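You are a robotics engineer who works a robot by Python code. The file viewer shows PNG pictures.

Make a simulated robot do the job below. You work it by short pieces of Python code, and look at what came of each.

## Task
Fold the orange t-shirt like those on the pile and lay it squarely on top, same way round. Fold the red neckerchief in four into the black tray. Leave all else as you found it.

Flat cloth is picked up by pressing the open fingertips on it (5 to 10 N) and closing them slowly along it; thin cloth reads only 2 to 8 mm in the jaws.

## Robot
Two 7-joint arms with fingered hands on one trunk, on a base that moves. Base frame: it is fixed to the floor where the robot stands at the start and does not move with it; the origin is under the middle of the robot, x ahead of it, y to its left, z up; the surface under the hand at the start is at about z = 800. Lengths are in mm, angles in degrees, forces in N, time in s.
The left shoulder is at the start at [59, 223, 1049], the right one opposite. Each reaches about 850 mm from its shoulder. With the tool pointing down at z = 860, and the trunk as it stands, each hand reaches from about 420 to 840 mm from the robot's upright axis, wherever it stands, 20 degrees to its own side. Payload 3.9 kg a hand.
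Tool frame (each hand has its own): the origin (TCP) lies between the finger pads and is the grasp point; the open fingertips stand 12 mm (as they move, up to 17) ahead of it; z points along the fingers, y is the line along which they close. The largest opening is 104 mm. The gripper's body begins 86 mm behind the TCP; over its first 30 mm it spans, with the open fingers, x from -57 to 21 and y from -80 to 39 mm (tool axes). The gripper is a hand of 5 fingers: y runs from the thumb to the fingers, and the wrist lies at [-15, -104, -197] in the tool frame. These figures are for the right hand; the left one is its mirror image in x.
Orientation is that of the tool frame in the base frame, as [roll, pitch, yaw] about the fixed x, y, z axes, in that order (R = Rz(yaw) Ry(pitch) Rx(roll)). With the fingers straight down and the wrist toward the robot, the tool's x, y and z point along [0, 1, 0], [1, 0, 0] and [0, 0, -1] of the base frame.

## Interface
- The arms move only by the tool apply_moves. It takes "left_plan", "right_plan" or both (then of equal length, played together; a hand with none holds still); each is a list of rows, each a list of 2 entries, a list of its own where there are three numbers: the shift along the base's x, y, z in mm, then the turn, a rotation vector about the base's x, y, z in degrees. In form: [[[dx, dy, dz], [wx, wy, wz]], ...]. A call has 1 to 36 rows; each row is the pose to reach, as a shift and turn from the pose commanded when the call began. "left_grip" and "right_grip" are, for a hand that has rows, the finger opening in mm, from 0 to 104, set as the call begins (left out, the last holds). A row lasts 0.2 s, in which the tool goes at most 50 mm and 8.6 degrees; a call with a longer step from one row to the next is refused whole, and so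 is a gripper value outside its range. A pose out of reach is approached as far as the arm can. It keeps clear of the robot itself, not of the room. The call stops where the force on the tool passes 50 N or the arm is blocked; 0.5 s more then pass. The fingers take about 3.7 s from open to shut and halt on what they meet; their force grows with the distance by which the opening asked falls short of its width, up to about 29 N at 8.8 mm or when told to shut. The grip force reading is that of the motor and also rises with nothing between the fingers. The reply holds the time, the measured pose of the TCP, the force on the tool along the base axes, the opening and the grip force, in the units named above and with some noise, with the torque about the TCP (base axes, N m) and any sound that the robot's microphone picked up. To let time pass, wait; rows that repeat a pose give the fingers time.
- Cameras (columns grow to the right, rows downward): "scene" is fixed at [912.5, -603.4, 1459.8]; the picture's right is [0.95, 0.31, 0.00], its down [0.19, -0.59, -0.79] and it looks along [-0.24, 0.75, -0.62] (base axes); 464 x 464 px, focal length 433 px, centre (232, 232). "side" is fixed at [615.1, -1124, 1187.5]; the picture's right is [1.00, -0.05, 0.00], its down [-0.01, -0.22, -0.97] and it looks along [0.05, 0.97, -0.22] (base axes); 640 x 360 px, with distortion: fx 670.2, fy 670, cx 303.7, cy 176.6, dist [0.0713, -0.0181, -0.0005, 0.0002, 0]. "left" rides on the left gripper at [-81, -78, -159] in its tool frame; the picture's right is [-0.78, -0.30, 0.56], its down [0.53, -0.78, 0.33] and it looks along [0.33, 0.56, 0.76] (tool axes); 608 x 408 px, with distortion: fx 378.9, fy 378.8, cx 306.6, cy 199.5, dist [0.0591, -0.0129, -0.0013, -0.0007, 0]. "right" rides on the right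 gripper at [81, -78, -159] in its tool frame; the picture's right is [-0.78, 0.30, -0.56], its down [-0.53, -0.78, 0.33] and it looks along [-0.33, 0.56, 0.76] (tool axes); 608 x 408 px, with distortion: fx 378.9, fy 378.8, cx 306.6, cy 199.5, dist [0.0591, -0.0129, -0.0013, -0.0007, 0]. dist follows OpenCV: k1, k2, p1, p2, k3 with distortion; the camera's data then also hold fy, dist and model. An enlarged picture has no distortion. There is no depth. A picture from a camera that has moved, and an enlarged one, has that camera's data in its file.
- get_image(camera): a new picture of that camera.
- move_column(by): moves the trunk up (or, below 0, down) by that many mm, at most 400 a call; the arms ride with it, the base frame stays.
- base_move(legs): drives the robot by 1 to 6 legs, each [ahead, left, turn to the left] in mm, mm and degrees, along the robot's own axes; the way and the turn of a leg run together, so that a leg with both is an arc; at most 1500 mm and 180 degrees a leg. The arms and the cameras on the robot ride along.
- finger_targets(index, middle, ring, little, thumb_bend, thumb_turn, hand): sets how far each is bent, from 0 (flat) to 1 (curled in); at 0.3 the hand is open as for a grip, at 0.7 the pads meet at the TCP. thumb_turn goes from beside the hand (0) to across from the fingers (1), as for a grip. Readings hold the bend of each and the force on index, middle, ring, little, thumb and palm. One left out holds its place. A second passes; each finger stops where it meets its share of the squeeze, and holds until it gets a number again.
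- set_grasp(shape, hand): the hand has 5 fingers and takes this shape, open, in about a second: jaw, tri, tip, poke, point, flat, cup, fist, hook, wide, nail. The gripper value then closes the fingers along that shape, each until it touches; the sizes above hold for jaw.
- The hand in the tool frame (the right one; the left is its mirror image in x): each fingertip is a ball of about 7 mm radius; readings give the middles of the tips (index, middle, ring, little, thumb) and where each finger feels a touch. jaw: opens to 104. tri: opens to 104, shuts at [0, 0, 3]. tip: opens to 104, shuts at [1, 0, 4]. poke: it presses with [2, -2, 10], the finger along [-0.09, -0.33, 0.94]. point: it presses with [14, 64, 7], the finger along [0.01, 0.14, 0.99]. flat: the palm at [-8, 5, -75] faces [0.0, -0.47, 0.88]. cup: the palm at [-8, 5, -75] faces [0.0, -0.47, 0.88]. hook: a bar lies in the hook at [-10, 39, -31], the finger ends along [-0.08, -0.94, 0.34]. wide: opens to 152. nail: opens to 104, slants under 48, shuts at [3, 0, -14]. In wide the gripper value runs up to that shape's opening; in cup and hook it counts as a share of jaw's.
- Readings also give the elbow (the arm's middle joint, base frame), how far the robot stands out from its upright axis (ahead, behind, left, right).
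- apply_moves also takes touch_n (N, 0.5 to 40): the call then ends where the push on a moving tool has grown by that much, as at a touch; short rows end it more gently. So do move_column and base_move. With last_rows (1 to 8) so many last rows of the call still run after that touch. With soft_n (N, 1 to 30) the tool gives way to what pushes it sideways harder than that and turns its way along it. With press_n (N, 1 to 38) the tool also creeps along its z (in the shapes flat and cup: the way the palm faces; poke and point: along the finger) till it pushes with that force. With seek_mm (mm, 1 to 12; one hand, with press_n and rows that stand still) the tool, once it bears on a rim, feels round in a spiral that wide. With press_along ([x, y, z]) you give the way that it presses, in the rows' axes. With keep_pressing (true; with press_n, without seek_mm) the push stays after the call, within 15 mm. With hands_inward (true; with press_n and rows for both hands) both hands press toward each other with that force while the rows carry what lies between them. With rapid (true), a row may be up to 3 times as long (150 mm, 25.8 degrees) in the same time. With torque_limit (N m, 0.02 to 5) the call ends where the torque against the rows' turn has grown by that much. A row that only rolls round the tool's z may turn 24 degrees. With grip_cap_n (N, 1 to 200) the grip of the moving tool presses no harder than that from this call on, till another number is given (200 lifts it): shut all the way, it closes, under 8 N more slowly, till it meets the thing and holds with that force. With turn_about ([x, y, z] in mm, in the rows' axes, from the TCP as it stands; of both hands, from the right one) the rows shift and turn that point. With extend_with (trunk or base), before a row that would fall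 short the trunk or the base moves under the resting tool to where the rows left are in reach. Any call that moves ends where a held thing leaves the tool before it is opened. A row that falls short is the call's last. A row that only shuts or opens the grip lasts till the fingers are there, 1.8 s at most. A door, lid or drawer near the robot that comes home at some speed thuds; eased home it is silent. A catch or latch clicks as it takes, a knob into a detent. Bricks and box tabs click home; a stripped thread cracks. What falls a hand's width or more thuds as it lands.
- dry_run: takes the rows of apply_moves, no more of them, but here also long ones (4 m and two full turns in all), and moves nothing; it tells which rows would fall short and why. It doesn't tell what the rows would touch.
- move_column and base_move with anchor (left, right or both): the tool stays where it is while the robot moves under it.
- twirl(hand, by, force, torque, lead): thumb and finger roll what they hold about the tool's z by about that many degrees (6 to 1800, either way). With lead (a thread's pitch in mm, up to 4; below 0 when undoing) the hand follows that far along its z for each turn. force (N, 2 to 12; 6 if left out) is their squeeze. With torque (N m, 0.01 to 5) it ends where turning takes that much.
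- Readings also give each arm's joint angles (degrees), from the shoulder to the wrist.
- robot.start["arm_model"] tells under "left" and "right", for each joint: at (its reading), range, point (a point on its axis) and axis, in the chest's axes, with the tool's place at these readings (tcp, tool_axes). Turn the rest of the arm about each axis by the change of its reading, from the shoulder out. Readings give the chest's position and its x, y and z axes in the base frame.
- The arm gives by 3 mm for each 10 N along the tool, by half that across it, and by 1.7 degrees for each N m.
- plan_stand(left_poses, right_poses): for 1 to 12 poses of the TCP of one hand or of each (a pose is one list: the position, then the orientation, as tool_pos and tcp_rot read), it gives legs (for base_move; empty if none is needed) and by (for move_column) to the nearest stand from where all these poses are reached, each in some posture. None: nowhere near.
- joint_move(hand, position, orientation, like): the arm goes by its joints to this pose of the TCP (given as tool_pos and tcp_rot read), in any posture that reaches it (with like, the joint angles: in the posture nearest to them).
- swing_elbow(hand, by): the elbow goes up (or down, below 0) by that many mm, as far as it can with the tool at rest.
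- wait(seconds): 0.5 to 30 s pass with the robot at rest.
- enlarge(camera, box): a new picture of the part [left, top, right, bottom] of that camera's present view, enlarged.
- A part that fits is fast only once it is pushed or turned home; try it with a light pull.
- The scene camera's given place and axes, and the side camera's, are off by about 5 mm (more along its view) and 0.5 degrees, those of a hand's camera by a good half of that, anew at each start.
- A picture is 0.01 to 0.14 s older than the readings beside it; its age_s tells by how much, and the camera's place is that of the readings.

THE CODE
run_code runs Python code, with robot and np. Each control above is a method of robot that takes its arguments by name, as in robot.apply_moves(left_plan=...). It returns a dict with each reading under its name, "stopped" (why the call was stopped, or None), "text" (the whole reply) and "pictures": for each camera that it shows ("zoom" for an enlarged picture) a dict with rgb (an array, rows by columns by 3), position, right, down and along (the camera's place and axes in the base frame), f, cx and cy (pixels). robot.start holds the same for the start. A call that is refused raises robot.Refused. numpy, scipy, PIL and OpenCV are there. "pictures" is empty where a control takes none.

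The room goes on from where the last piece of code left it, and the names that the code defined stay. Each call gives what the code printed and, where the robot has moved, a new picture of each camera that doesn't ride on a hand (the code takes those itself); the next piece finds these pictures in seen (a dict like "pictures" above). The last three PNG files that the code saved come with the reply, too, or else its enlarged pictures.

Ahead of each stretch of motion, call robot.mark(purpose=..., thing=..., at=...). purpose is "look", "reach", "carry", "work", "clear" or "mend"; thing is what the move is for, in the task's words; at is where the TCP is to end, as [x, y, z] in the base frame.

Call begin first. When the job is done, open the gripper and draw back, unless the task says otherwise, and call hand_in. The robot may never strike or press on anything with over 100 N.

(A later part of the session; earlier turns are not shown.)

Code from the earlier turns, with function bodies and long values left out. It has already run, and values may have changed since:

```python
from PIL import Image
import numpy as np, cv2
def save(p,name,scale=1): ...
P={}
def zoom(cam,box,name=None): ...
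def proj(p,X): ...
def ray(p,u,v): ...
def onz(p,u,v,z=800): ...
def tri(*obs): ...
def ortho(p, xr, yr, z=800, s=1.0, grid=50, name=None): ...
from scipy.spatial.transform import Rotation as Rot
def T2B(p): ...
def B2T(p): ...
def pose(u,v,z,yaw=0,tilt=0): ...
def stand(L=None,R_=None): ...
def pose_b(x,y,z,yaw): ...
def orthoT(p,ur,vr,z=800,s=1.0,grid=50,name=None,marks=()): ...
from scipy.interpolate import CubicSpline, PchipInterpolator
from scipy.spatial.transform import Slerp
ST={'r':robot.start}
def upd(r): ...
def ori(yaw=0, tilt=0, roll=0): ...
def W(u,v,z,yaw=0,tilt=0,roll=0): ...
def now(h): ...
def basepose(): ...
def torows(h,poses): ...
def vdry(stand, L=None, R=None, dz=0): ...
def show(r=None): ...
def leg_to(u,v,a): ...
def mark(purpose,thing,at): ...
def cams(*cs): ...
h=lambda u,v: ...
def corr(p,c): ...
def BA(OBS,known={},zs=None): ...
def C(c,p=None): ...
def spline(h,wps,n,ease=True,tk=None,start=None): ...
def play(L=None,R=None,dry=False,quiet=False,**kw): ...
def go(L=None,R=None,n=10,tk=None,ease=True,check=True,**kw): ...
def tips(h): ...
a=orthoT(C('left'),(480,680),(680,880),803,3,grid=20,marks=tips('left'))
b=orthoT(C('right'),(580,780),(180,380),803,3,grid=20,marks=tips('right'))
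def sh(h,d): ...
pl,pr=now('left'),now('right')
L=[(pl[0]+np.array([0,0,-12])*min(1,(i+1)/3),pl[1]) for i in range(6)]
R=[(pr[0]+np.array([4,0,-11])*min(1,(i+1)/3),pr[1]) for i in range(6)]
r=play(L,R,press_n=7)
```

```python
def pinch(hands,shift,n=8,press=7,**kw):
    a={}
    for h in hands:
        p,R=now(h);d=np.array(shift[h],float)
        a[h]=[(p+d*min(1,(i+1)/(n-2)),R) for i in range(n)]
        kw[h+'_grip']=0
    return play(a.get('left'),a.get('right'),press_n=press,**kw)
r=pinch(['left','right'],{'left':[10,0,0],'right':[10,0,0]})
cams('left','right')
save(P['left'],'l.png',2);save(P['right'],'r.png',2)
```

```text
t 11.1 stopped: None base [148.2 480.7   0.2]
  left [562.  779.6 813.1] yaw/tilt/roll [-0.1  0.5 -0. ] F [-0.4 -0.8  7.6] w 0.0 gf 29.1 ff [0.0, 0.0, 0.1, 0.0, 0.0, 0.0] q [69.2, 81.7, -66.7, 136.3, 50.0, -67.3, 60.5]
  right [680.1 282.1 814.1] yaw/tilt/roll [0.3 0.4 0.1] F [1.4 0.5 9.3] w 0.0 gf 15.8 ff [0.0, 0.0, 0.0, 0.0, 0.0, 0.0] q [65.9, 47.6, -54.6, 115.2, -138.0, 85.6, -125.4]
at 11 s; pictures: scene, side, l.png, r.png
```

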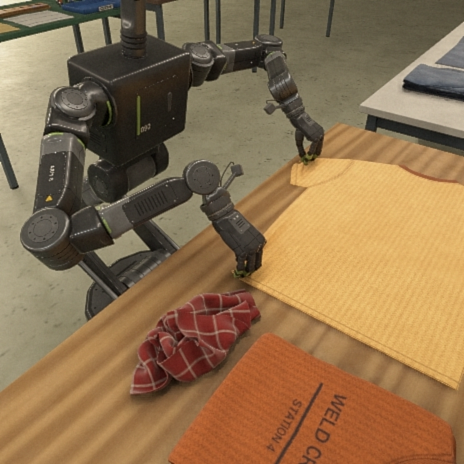

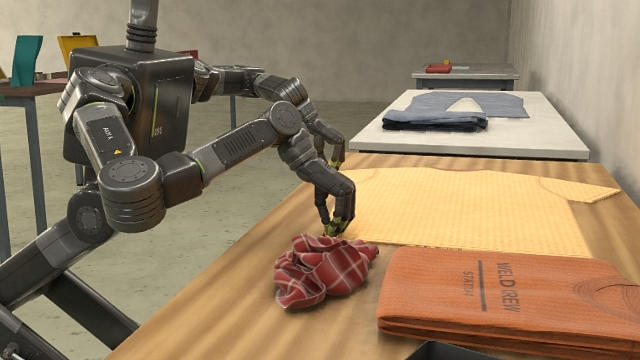

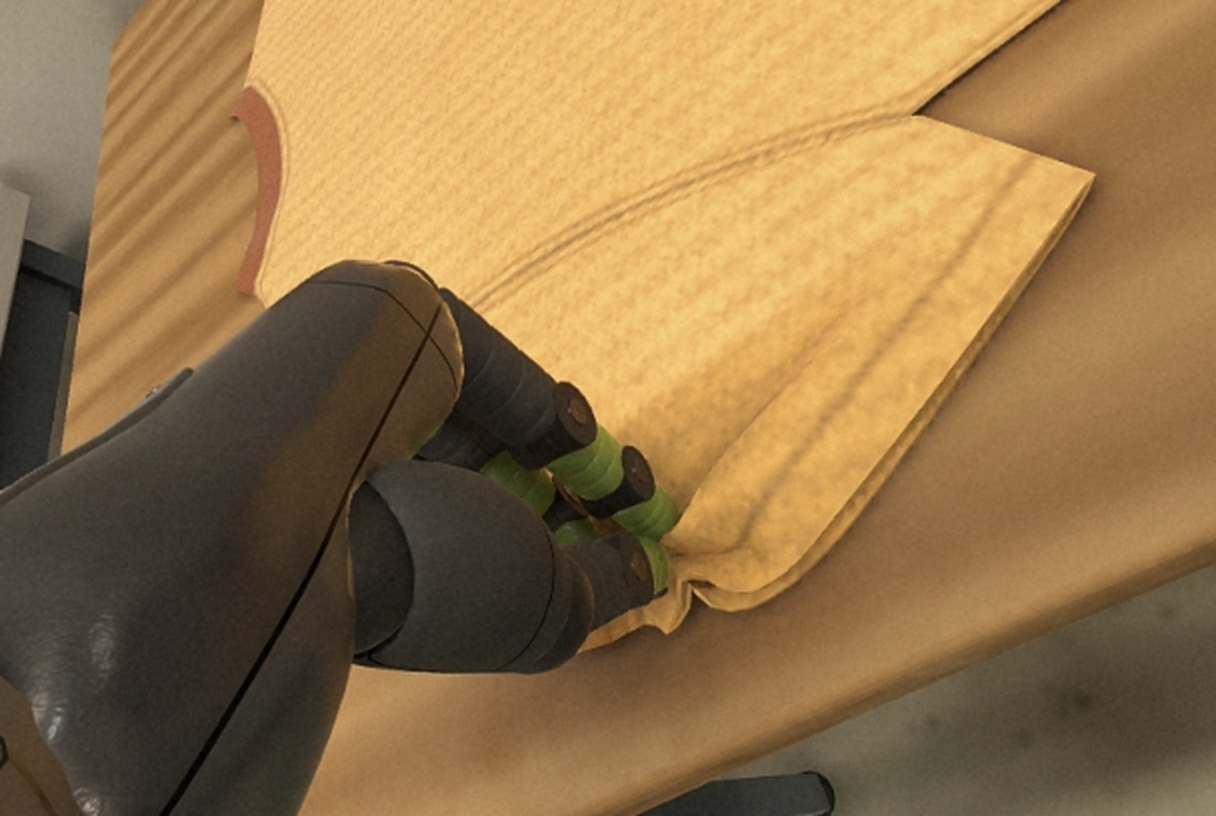

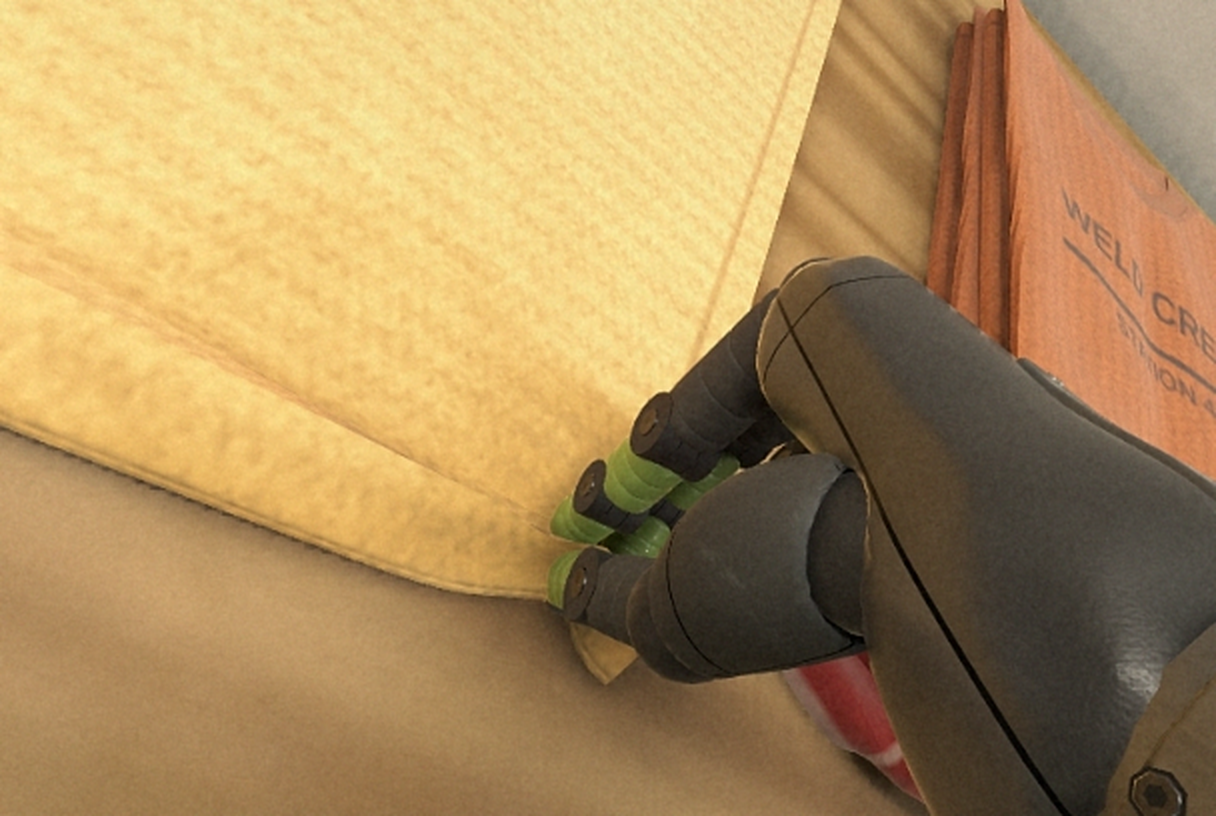

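```python
cams('scene','side')
orthoT(C('scene'),(450,1300),(150,1100),803,1.0,name='o1.png');
ZD=zoom('side',[300,130,640,280])
orthoT(C('side',ZD),(450,1300),(150,1100),803,1.0,name='o2.png');
```

```text
at 12 s; pictures: o1.png, o2.png
```

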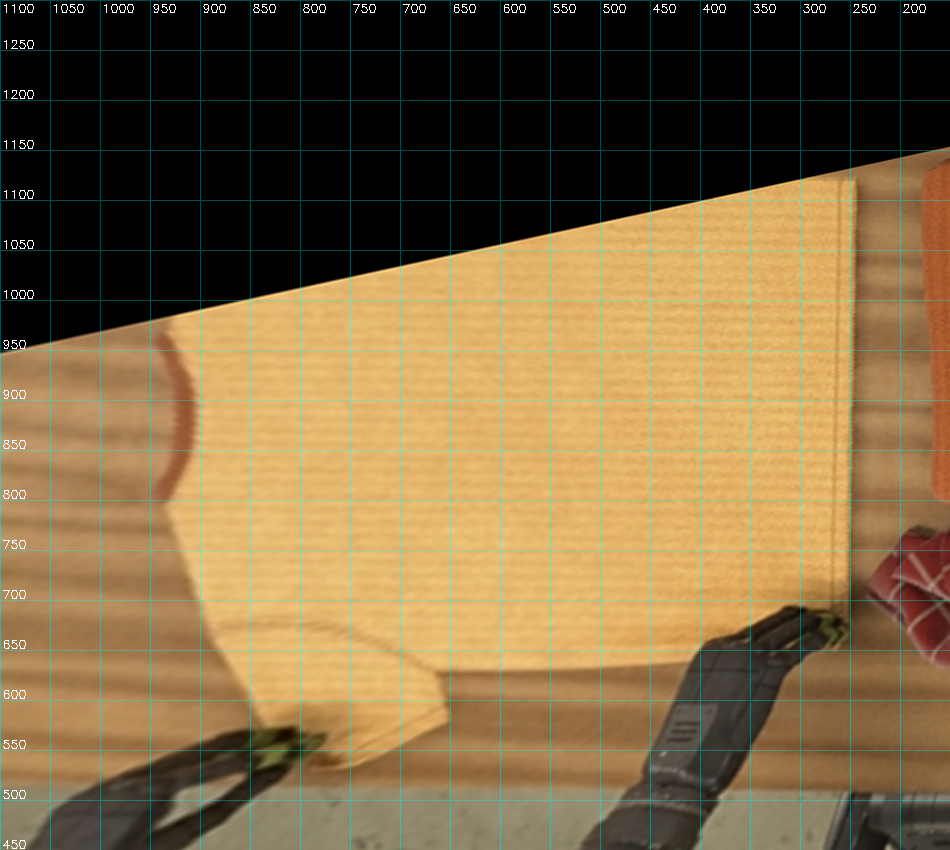

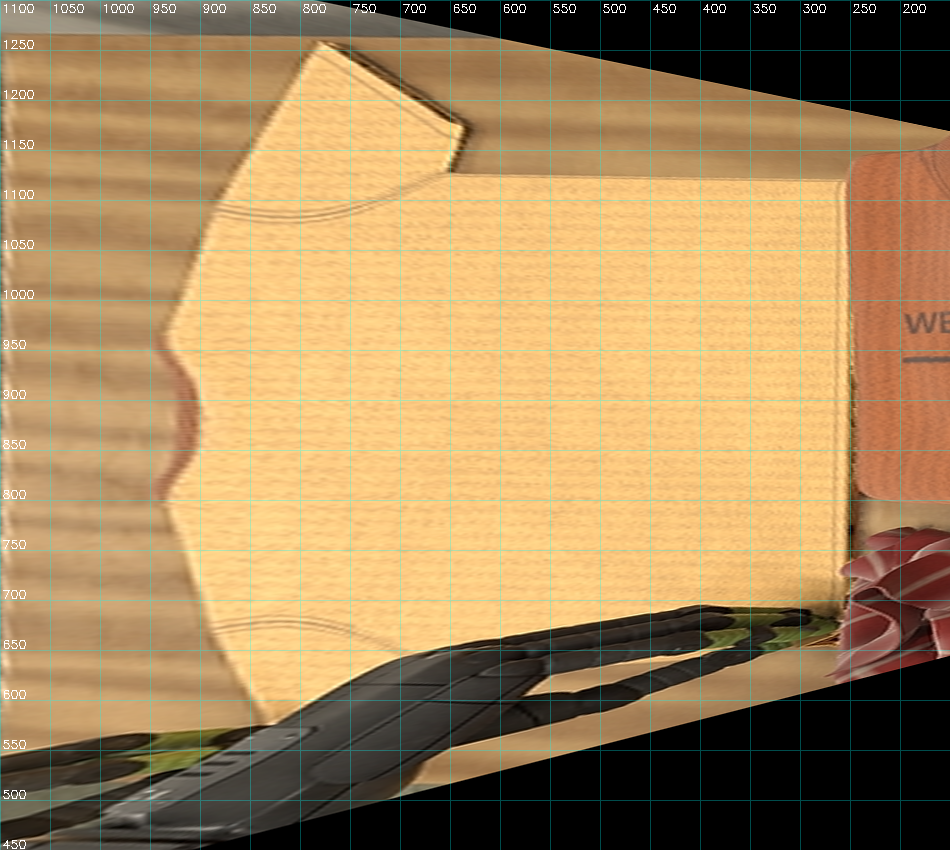

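```python
def arc(c,rad,hz,a0,a1,v0,v1,n,t0=0,t1=0,z0=813,yaw=0):
    out=[]
    for i in range(1,n+1):
        t=i/n; s=0.35*t+0.65*t*t*(3-2*t)
        a=np.radians(a0+(a1-a0)*s)
        out.append(W(c-rad*np.cos(a),v0+(v1-v0)*s,z0+hz*np.sin(a),yaw,t0+(t1-t0)*s))
    return out
L=arc(742,180,165,0,100,780,778,14,0,-10)
R=arc(739,59,62,0,100,282,284,14,0,-15)
print(play(L,R,dry=True))
mark('work','orange t-shirt',[918,778,825])
r=play(L,R)
cams('left','right')
save(P['right'],'r.png',2)
zoom('scene',[190,90,464,364],'z1.png');zoom('side',[290,60,640,280],'z2.png');
```

```text
every row is in reach
t 15.6 stopped: None base [148.3 480.8   0.2]
  left [772.9 778.3 971. ] yaw/tilt/roll [  0.  -10.5   0.1] F [-0.4 -0.3 -0.2] w 0.0 gf 29.3 ff [0.0, 0.1, 0.0, 0.0, 0.0, 0.0] q [98.1, 41.6, -60.3, 74.2, 67.3, -93.4, 26.1]
  right [749.5 283.5 868.9] yaw/tilt/roll [ -0.2 -15.3  -0.4] F [ 0.1 -0.3 -0.3] w 0.0 gf 29.1 ff [0.0, 0.1, 0.1, 0.0, 0.0, 0.1] q [82.7, 33.5, -55.1, 84.1, -123.1, 96.4, -140.9]
at 17 s; pictures: scene, side, r.png, z1.png, z2.png
```

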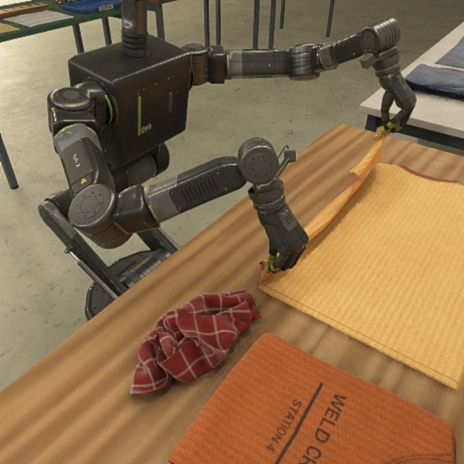

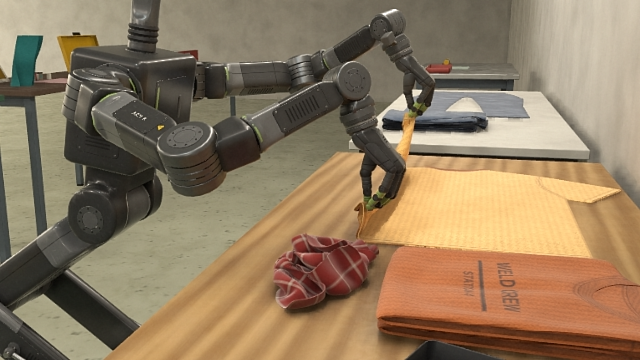

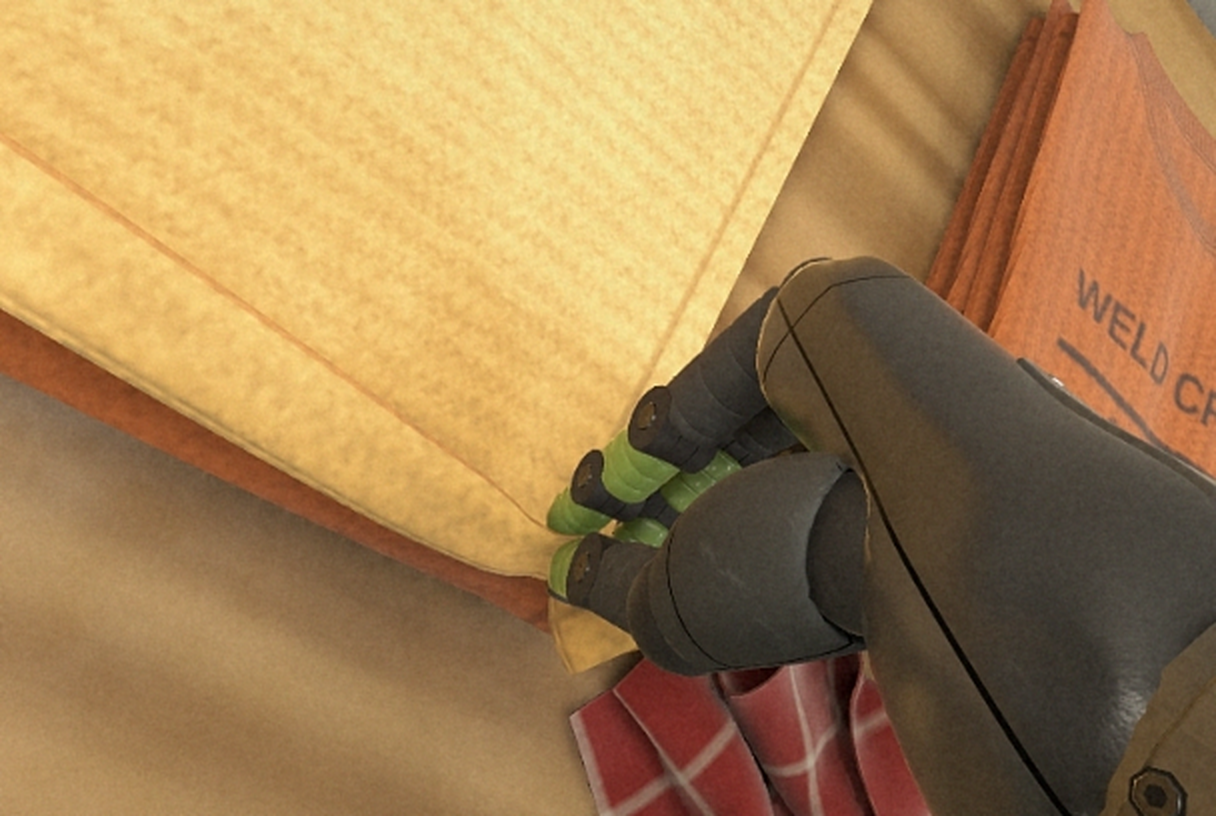

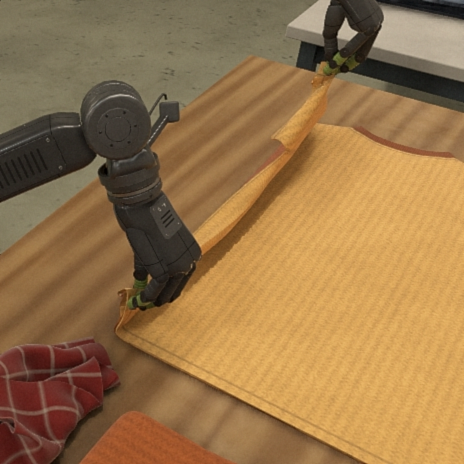

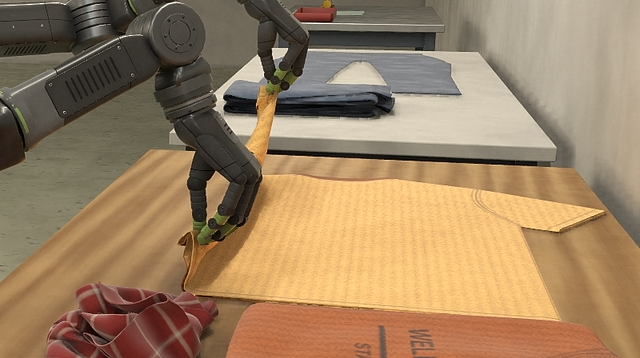

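```python
zoom('scene',[240,190,340,300],'z1.png');zoom('scene',[310,110,420,230],'z2.png');
save(P['left'],'l.png',2)
for su in (300,400):
  for t in (-45,-60,-75):
    print(su,t,vdry((su,500,0),[W(773,778,971,0,-10),W(800,778,965,0,t),W(900,778,860,0,t)],[W(750,284,869,0,-15),W(760,284,875,0,t),W(790,284,850,0,t)]))
```

```text
300 -45 every row is in reach
300 -60 left hand would fall short: row 3 (row 3: joint 6 at its end (1 is at the shoulder); short by 53.0 mm and 0.0 degrees; the last pose is in reach with the trunk moved by -100.0 mm; with extend_with the robot looks for a place from which the rows are in reach)
300 -75 left hand would fall short: row 2, 3 (row 2: joint 3, 6 at its end (1 is at the shoulder); short by 2.0 mm and 4.0 degrees; no clear posture reaches the last pose from here; it does with the base 100.0 mm ahead and 0.0 to the left and the trunk moved by -150.0; with extend_with the robot looks for a place from which the rows are
400 -45 every row is in reach
400 -60 every row is in reach
400 -75 every row is in reach
at 23 s; pictures: scene, side, z1.png, z2.png, l.png
```

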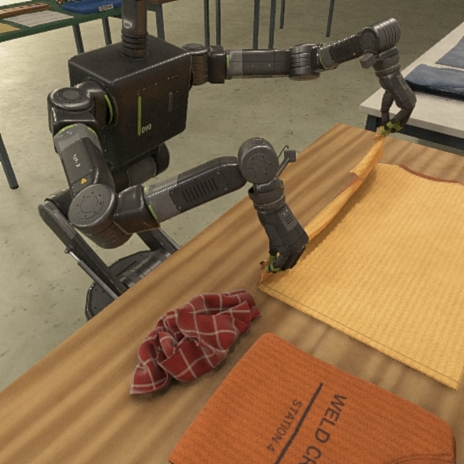

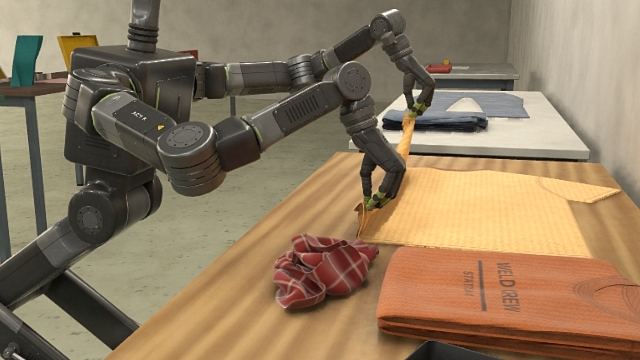

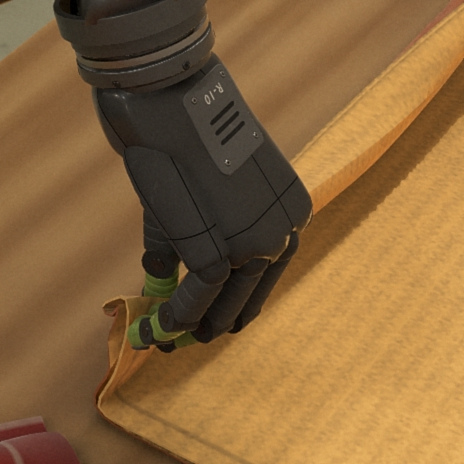

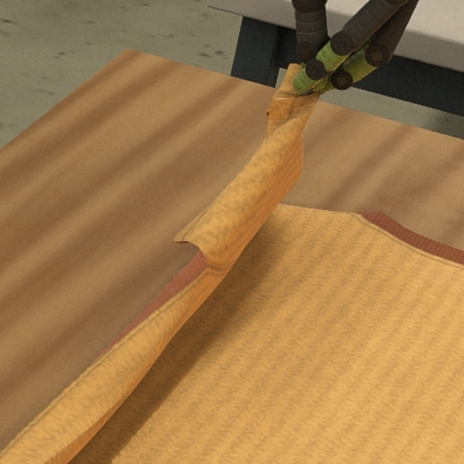

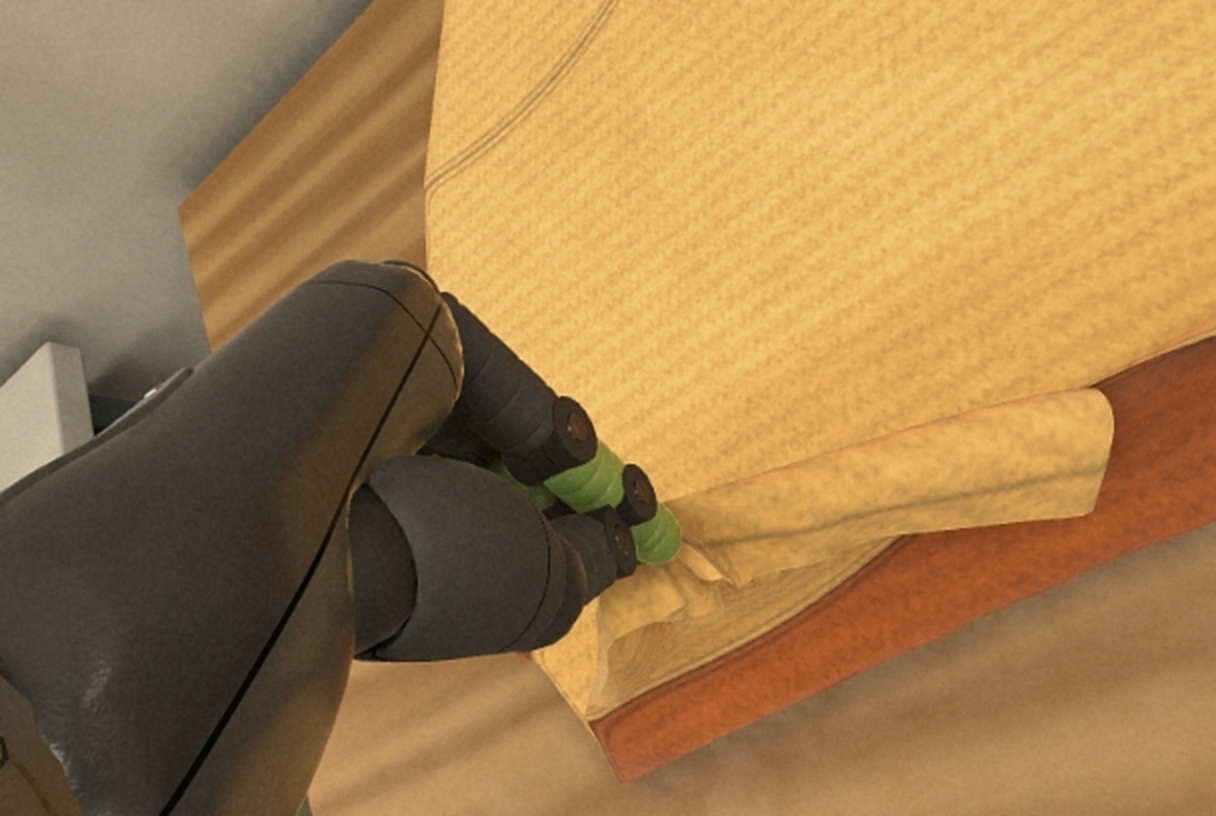

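```python
st2=(408,522,-7)
print(vdry(st2,[now('left'),W(800,778,965,0,-70),W(900,778,860,0,-70),W(915,778,830,0,-45),W(1000,778,900,0,-20),W(1221,772,860),W(1221,772,812)],[now('right'),W(760,284,875,0,-70),W(785,284,850,0,-70),W(795,284,830,0,-45),W(900,284,900,0,-20),W(1090,282,860),W(1090,282,812)]))
print(stand([pose(773,778,971,0,-10)],[pose(750,284,869,0,-15)]))
print(leg_to(*st2))
```

```text
every row is in reach
(array([72., 22.]), 17.0, 0.0)
[256.94992236163694, 56.5944543157248, -7.199999999999999]
at 27 s; pictures: scene, side
```

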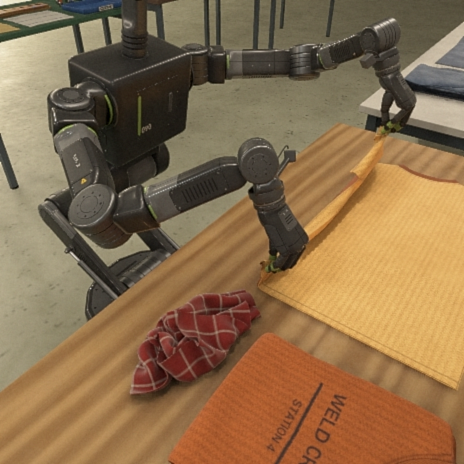

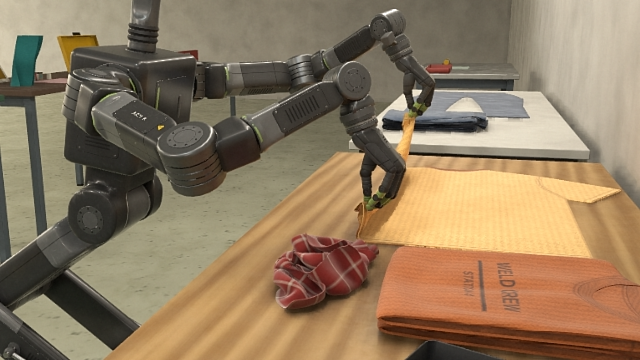

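```python
def elb(): print('elbows',B2T(ST['r']['left_elbow']).round(),B2T(ST['r']['right_elbow']).round(),'chest',B2T(ST['r']['chest position']).round())
elb()
r=upd(robot.base_move(legs=[leg_to(*st2)],anchor='both'));show();elb()
```

```text
elbows [ 457.  909. 1052.] [478.  92. 978.] chest [ 167.  481. 1055.]
t 36.7 stopped: None base [402.4 524.8  -7. ]
  left [773.6 778.6 971.4] yaw/tilt/roll [ -0.2 -10.4  -0.1] F [-0.2  0.  -0.1] w 0.0 gf 29.1 ff [0.0, 0.0, 0.0, 0.1, 0.0, 0.0] q [94.3, 80.1, -48.6, 138.5, 92.2, -102.8, 62.5]
  right [749.7 283.7 868.8] yaw/tilt/roll [ -0.3 -15.4  -0.3] F [ 0.  -0.4 -0.6] w 0.0 gf 29.1 ff [0.0, 0.1, 0.0, 0.1, 0.0, 0.1] q [69.9, 53.6, -46.3, 137.3, -109.8, 106.8, -117.1]
elbows [ 599. 1046. 1055.] [590.  18. 958.] chest [ 425.  521. 1055.]
at 37 s; pictures: scene, side
```

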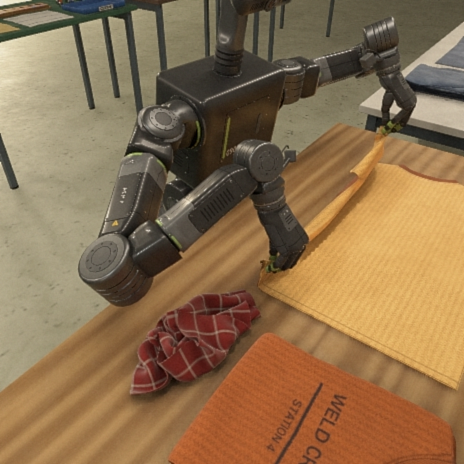

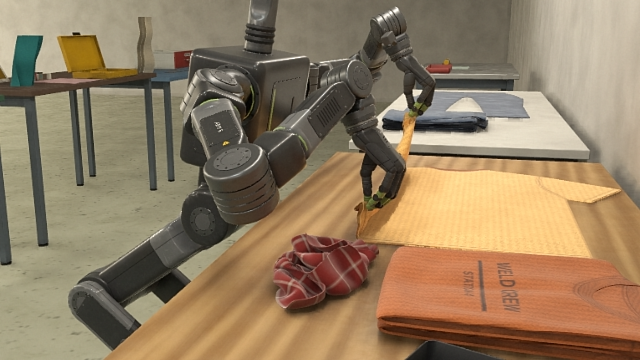

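```python
r=go([W(800,777,966,0,-78)],[W(757,284,874,0,-80)],n=14)
elb()
cams('left','right')
save(P['right'],'r.png',1.5)
zoom('scene',[200,90,464,354],'z1.png');zoom('side',[290,60,640,280],'z2.png');
```

```text
t 44.2 stopped: None base [402.4 524.8  -7. ]
  left [800.3 777.6 966.3] yaw/tilt/roll [  0. -78.   0.] F [ 0.8 -0.1 -0.9] w 0.0 gf 29.3 ff [0.0, 0.1, 0.0, 0.1, 0.0, 0.0] q [127.4, 51.0, -121.1, 86.3, 133.1, -115.3, 40.5]
  right [757.5 284.  873.7] yaw/tilt/roll [ -0.2 -80.    0. ] F [ 0.4 -1.6 -2. ] w 0.0 gf 28.5 ff [0.1, 0.1, 0.1, 0.0, 0.1, 0.1] q [102.8, 35.2, -101.9, 83.2, -57.4, 112.6, -135.8]
elbows [ 715.  955. 1144.] [ 691.   89. 1062.] chest [ 425.  520. 1057.]
at 45 s; pictures: scene, side, r.png, z1.png, z2.png
```

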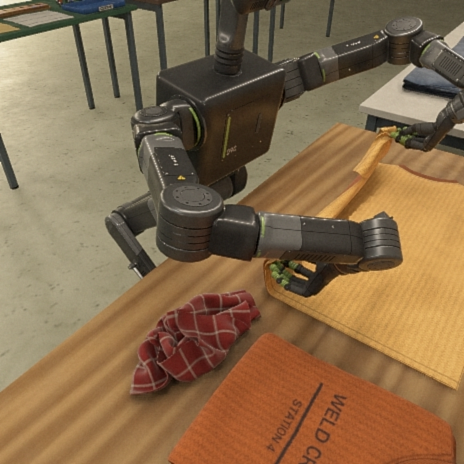

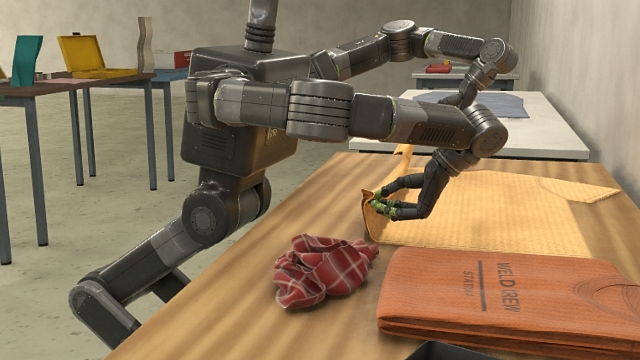

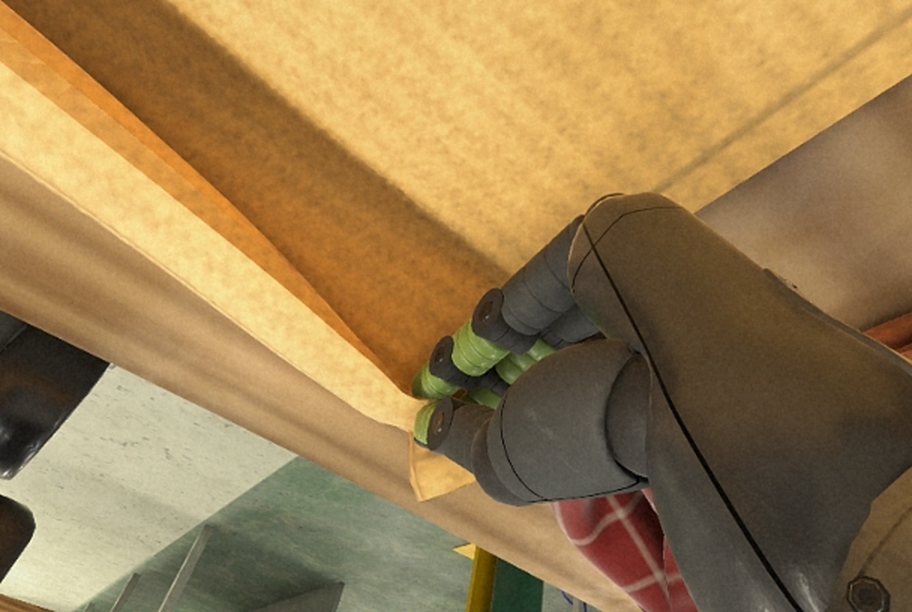

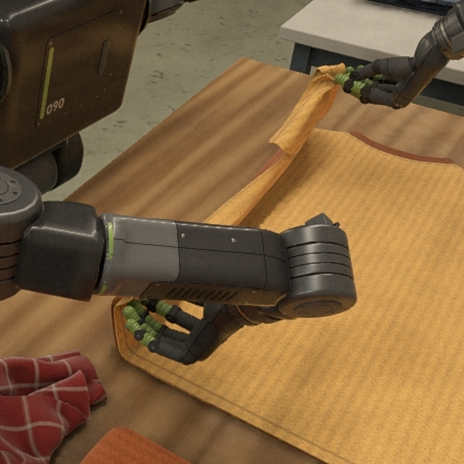

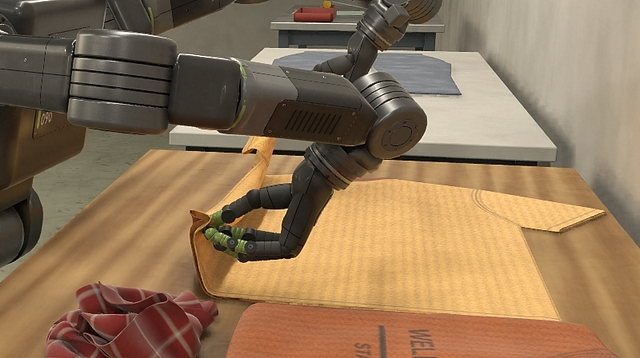

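```python
r=go([W(868,778,925,0,-75),W(920,778,842,0,-62)],[W(778,284,862,0,-76),W(793,284,836,0,-64)],n=12,tk=[0.5,1])
elb()
cams('left','right')
save(P['right'],'r.png',1.5);save(P['left'],'l.png',1.5)
zoom('scene',[200,90,464,354],'z1.png');
```

```text
t 47.7 stopped: None base [402.4 524.8  -7. ]
  left [920.2 777.1 841.3] yaw/tilt/roll [ -0.1 -61.8   0. ] F [ 0.3 -0.1 -0.4] w 0.0 gf 29.0 ff [0.1, 0.0, 0.1, 0.0, 0.1, 0.0] q [112.6, 40.2, -119.7, 64.0, 119.2, -98.1, 25.0]
  right [792.6 283.5 835.8] yaw/tilt/roll [  0.  -63.9   0. ] F [ 0.1 -1.2 -1.5] w 0.0 gf 28.7 ff [0.1, 0.0, 0.0, 0.0, 0.1, 0.1] q [109.2, 35.5, -110.0, 86.6, -63.7, 96.4, -139.4]
elbows [ 769.  903. 1097.] [ 689.   87. 1088.] chest [ 426.  520. 1055.]
at 49 s; pictures: scene, side, r.png, l.png, z1.png
```

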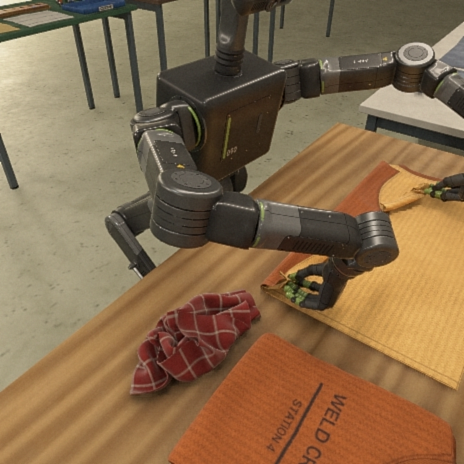

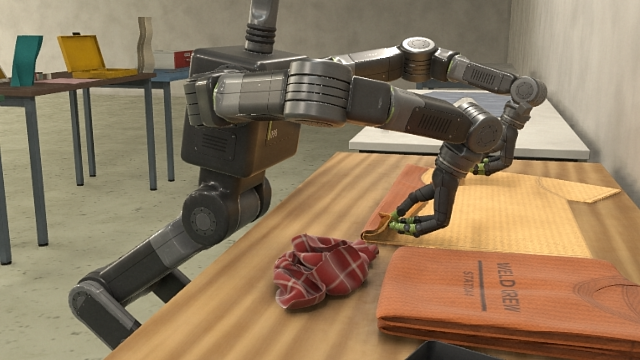

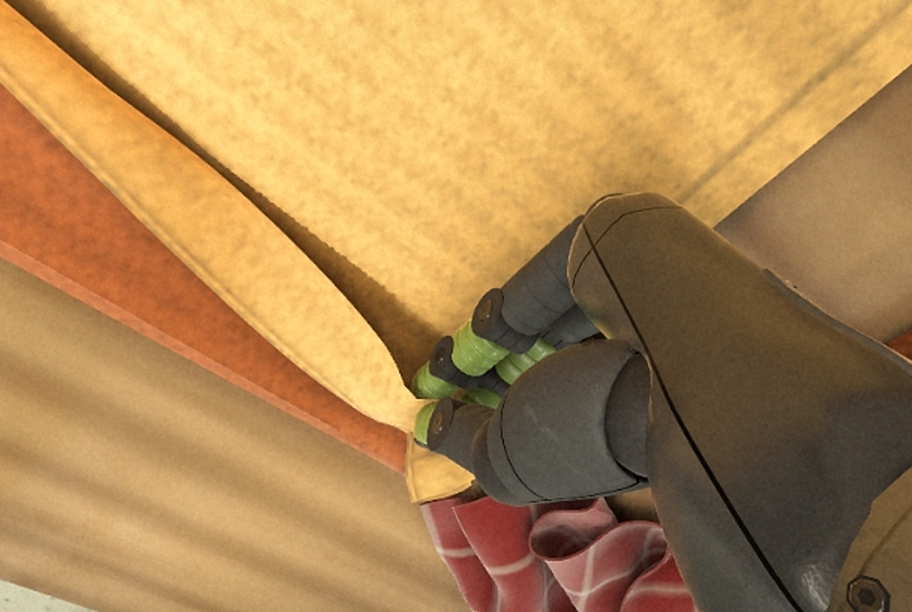

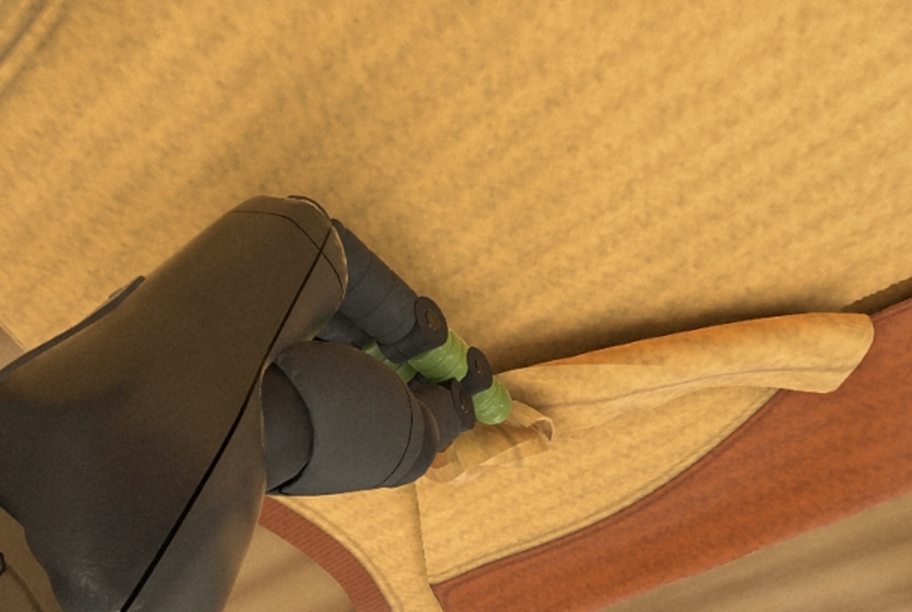

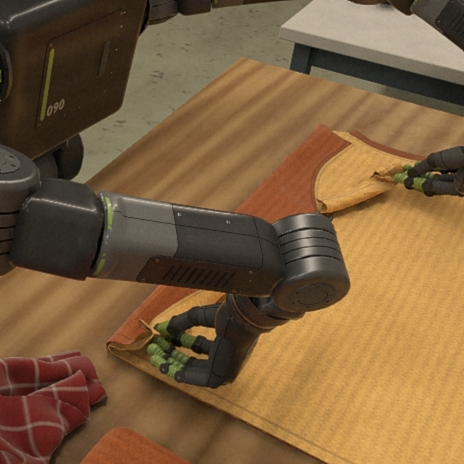

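```python
cams('scene','side')
Zs=zoom('scene',[200,100,464,364])
a=orthoT(C('scene',Zs),(650,1000),(200,1000),806,1.5)
b=orthoT(C('right'),(650,1000),(200,600),806,1.5);c=orthoT(C('left'),(650,1000),(600,1000),806,1.5)
Image.fromarray(np.vstack([a,np.hstack([c,b])])).save('o1.png')
zoom('side',[340,140,520,260],'z2.png');
```

```text
at 54 s; pictures: o1.png, z2.png
```

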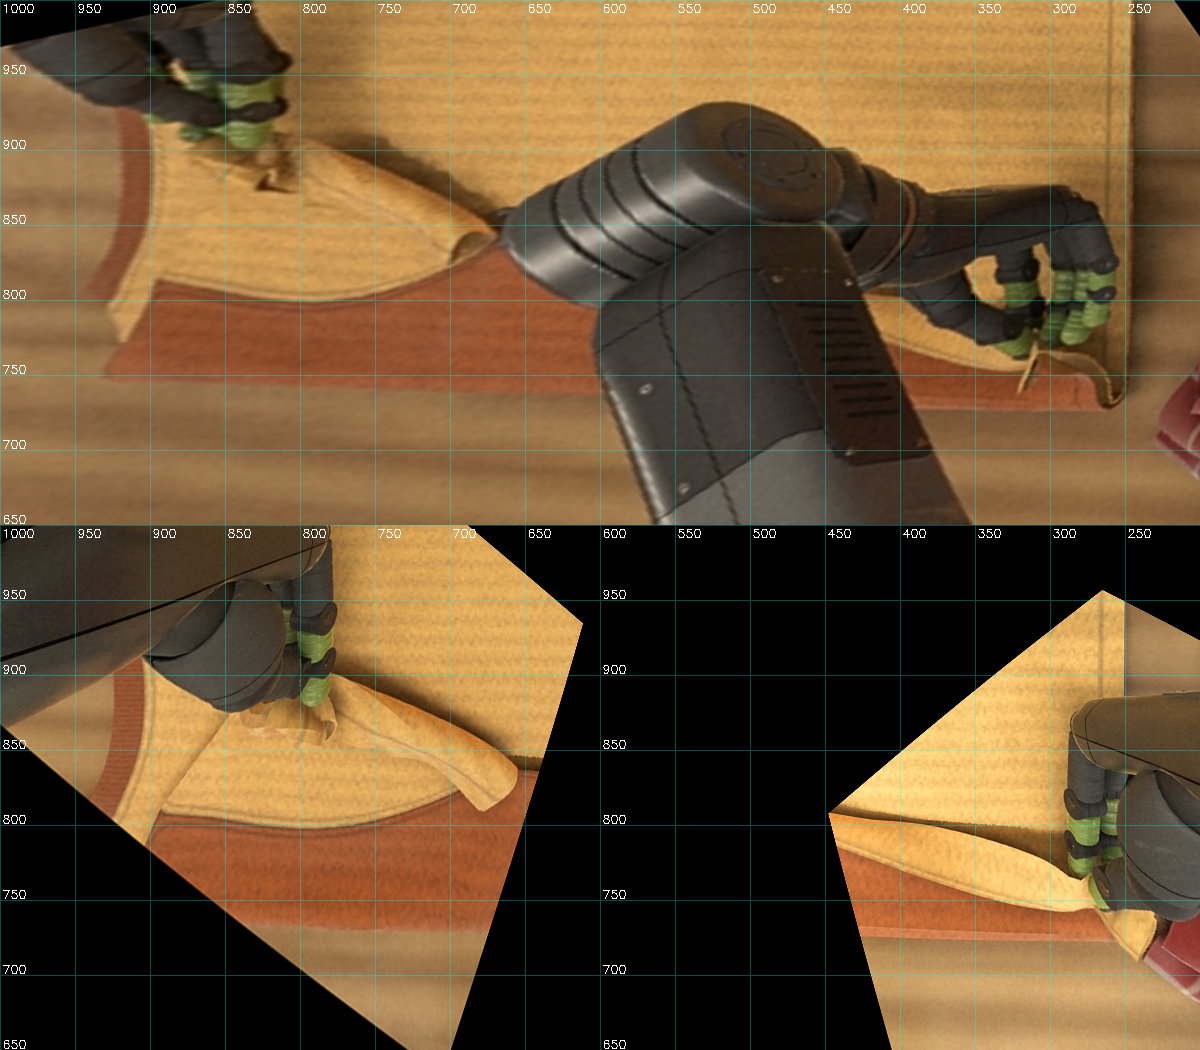

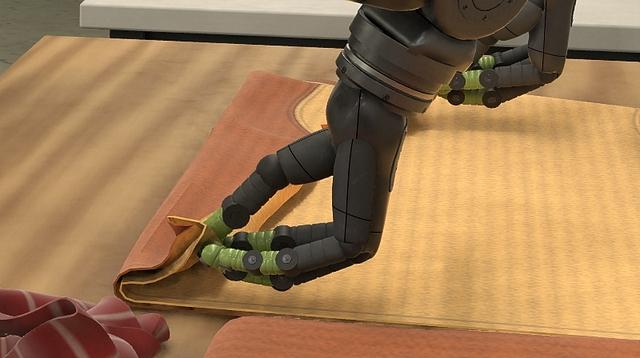

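```python
r=go([W(920,777,838,0,-62)],[W(812,284,835,0,-64)],n=4)
mark('clear','orange t-shirt',[1040,776,900])
r=go([W(926,777,842,0,-60),W(965,777,858,0,-52),W(1040,776,900,0,-25)],[W(818,284,839,0,-62),W(860,284,856,0,-54),W(950,283,900,0,-25)],n=16,tk=[0.3,0.58,1],left_grip=28,right_grip=28)
elb()
cams('left','right')
save(P['right'],'r.png',1.5);save(P['left'],'l.png',1.5)
zoom('scene',[200,90,464,354],'z1.png');
```

```text
t 59.5 stopped: None base [402.4 524.8  -7. ]
  left [919.4 777.  838.1] yaw/tilt/roll [  0. -62.   0.] F [ 0.4 -0.2 -0.4] w 0.0 gf 29.1 ff [0.2, 0.1, 0.0, 0.0, 0.1, 0.0] q [113.3, 39.8, -121.6, 64.1, 120.4, -97.1, 24.7]
  right [812.2 284.6 835.1] yaw/tilt/roll [  0.  -63.9   0. ] F [-0.3 -0.7 -1.6] w 0.0 gf 29.2 ff [0.0, 0.1, 0.0, 0.1, 0.0, 0.0] q [108.4, 32.8, -109.5, 80.9, -63.8, 97.7, -141.9]
t 63.3 stopped: None base [402.4 524.8  -7. ]
  left [1040.3  776.2  900.1] yaw/tilt/roll [ -0.1 -25.    0. ] F [-0.2  0.1 -0.1] w 29.5 gf 0.2 ff [0.0, 0.0, 0.1, 0.1, 0.0, 0.0] q [123.0, 42.3, -118.1, 68.1, 104.5, -75.0, 28.5]
  right [950.1 282.4 900.2] yaw/tilt/roll [ -0.  -25.   -0.3] F [-0.3 -0.4 -0.5] w 29.3 gf 0.1 ff [0.0, 0.1, 0.1, 0.0, 0.1, 0.0] q [117.5, 33.7, -104.8, 80.8, -82.5, 78.5, -141.2]
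elbows [ 750.  914. 1141.] [ 686.   97. 1131.] chest [ 427.  520. 1055.]
at 63 s; pictures: scene, side, r.png, l.png, z1.png
```

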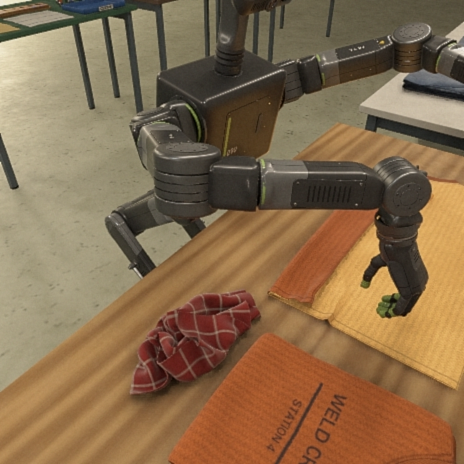

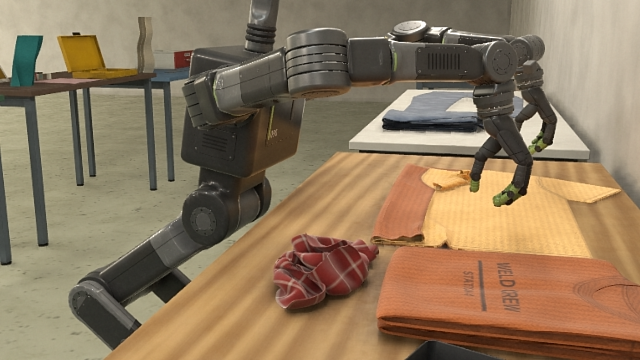

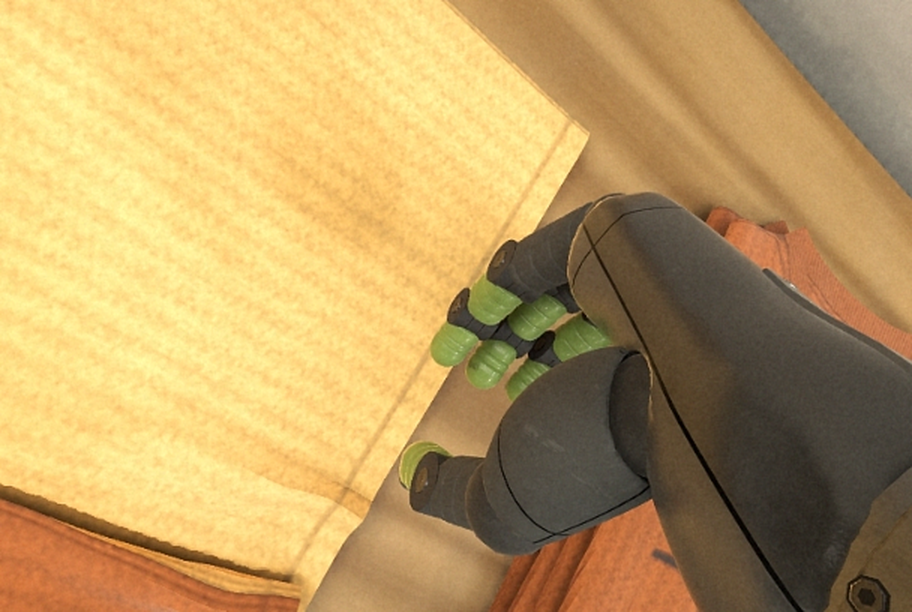

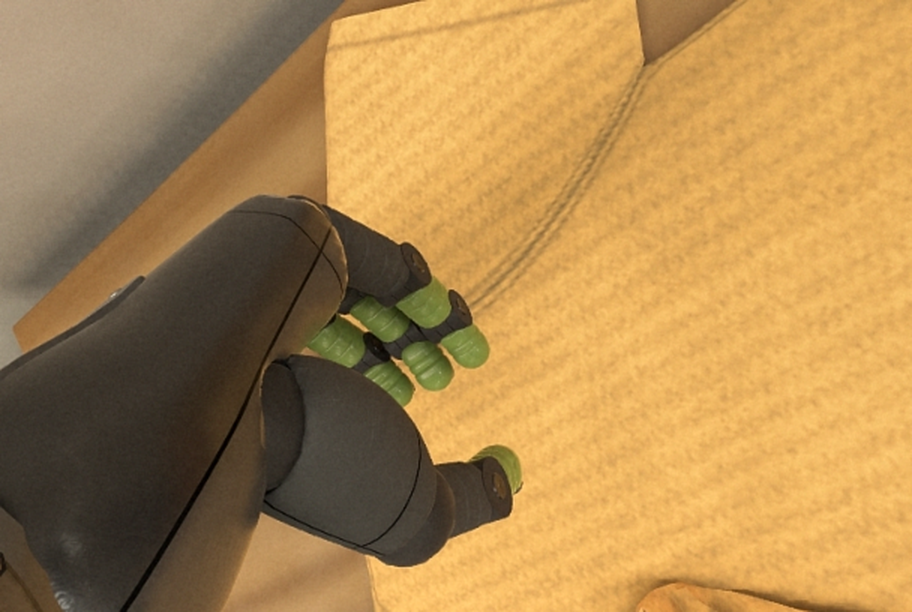

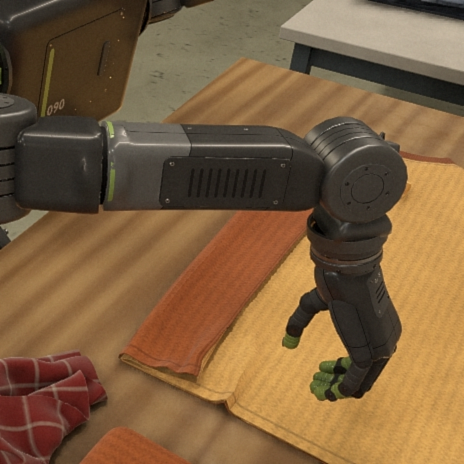

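```python
cams('scene','side')
zoom('side',[390,150,510,215],'z1.png');zoom('side',[360,200,480,267],'z2.png');
Zs=zoom('scene',[200,100,464,364]);ZD=zoom('side',[350,130,640,280])
a=orthoT(C('scene',Zs),(650,1300),(200,1000),805,1.1)
b=orthoT(C('side',ZD),(650,1300),(200,1000),805,1.1)
Image.fromarray(np.hstack([a,b])).save('o1.png')
```

```text
at 63 s; pictures: z1.png, z2.png, o1.png
```

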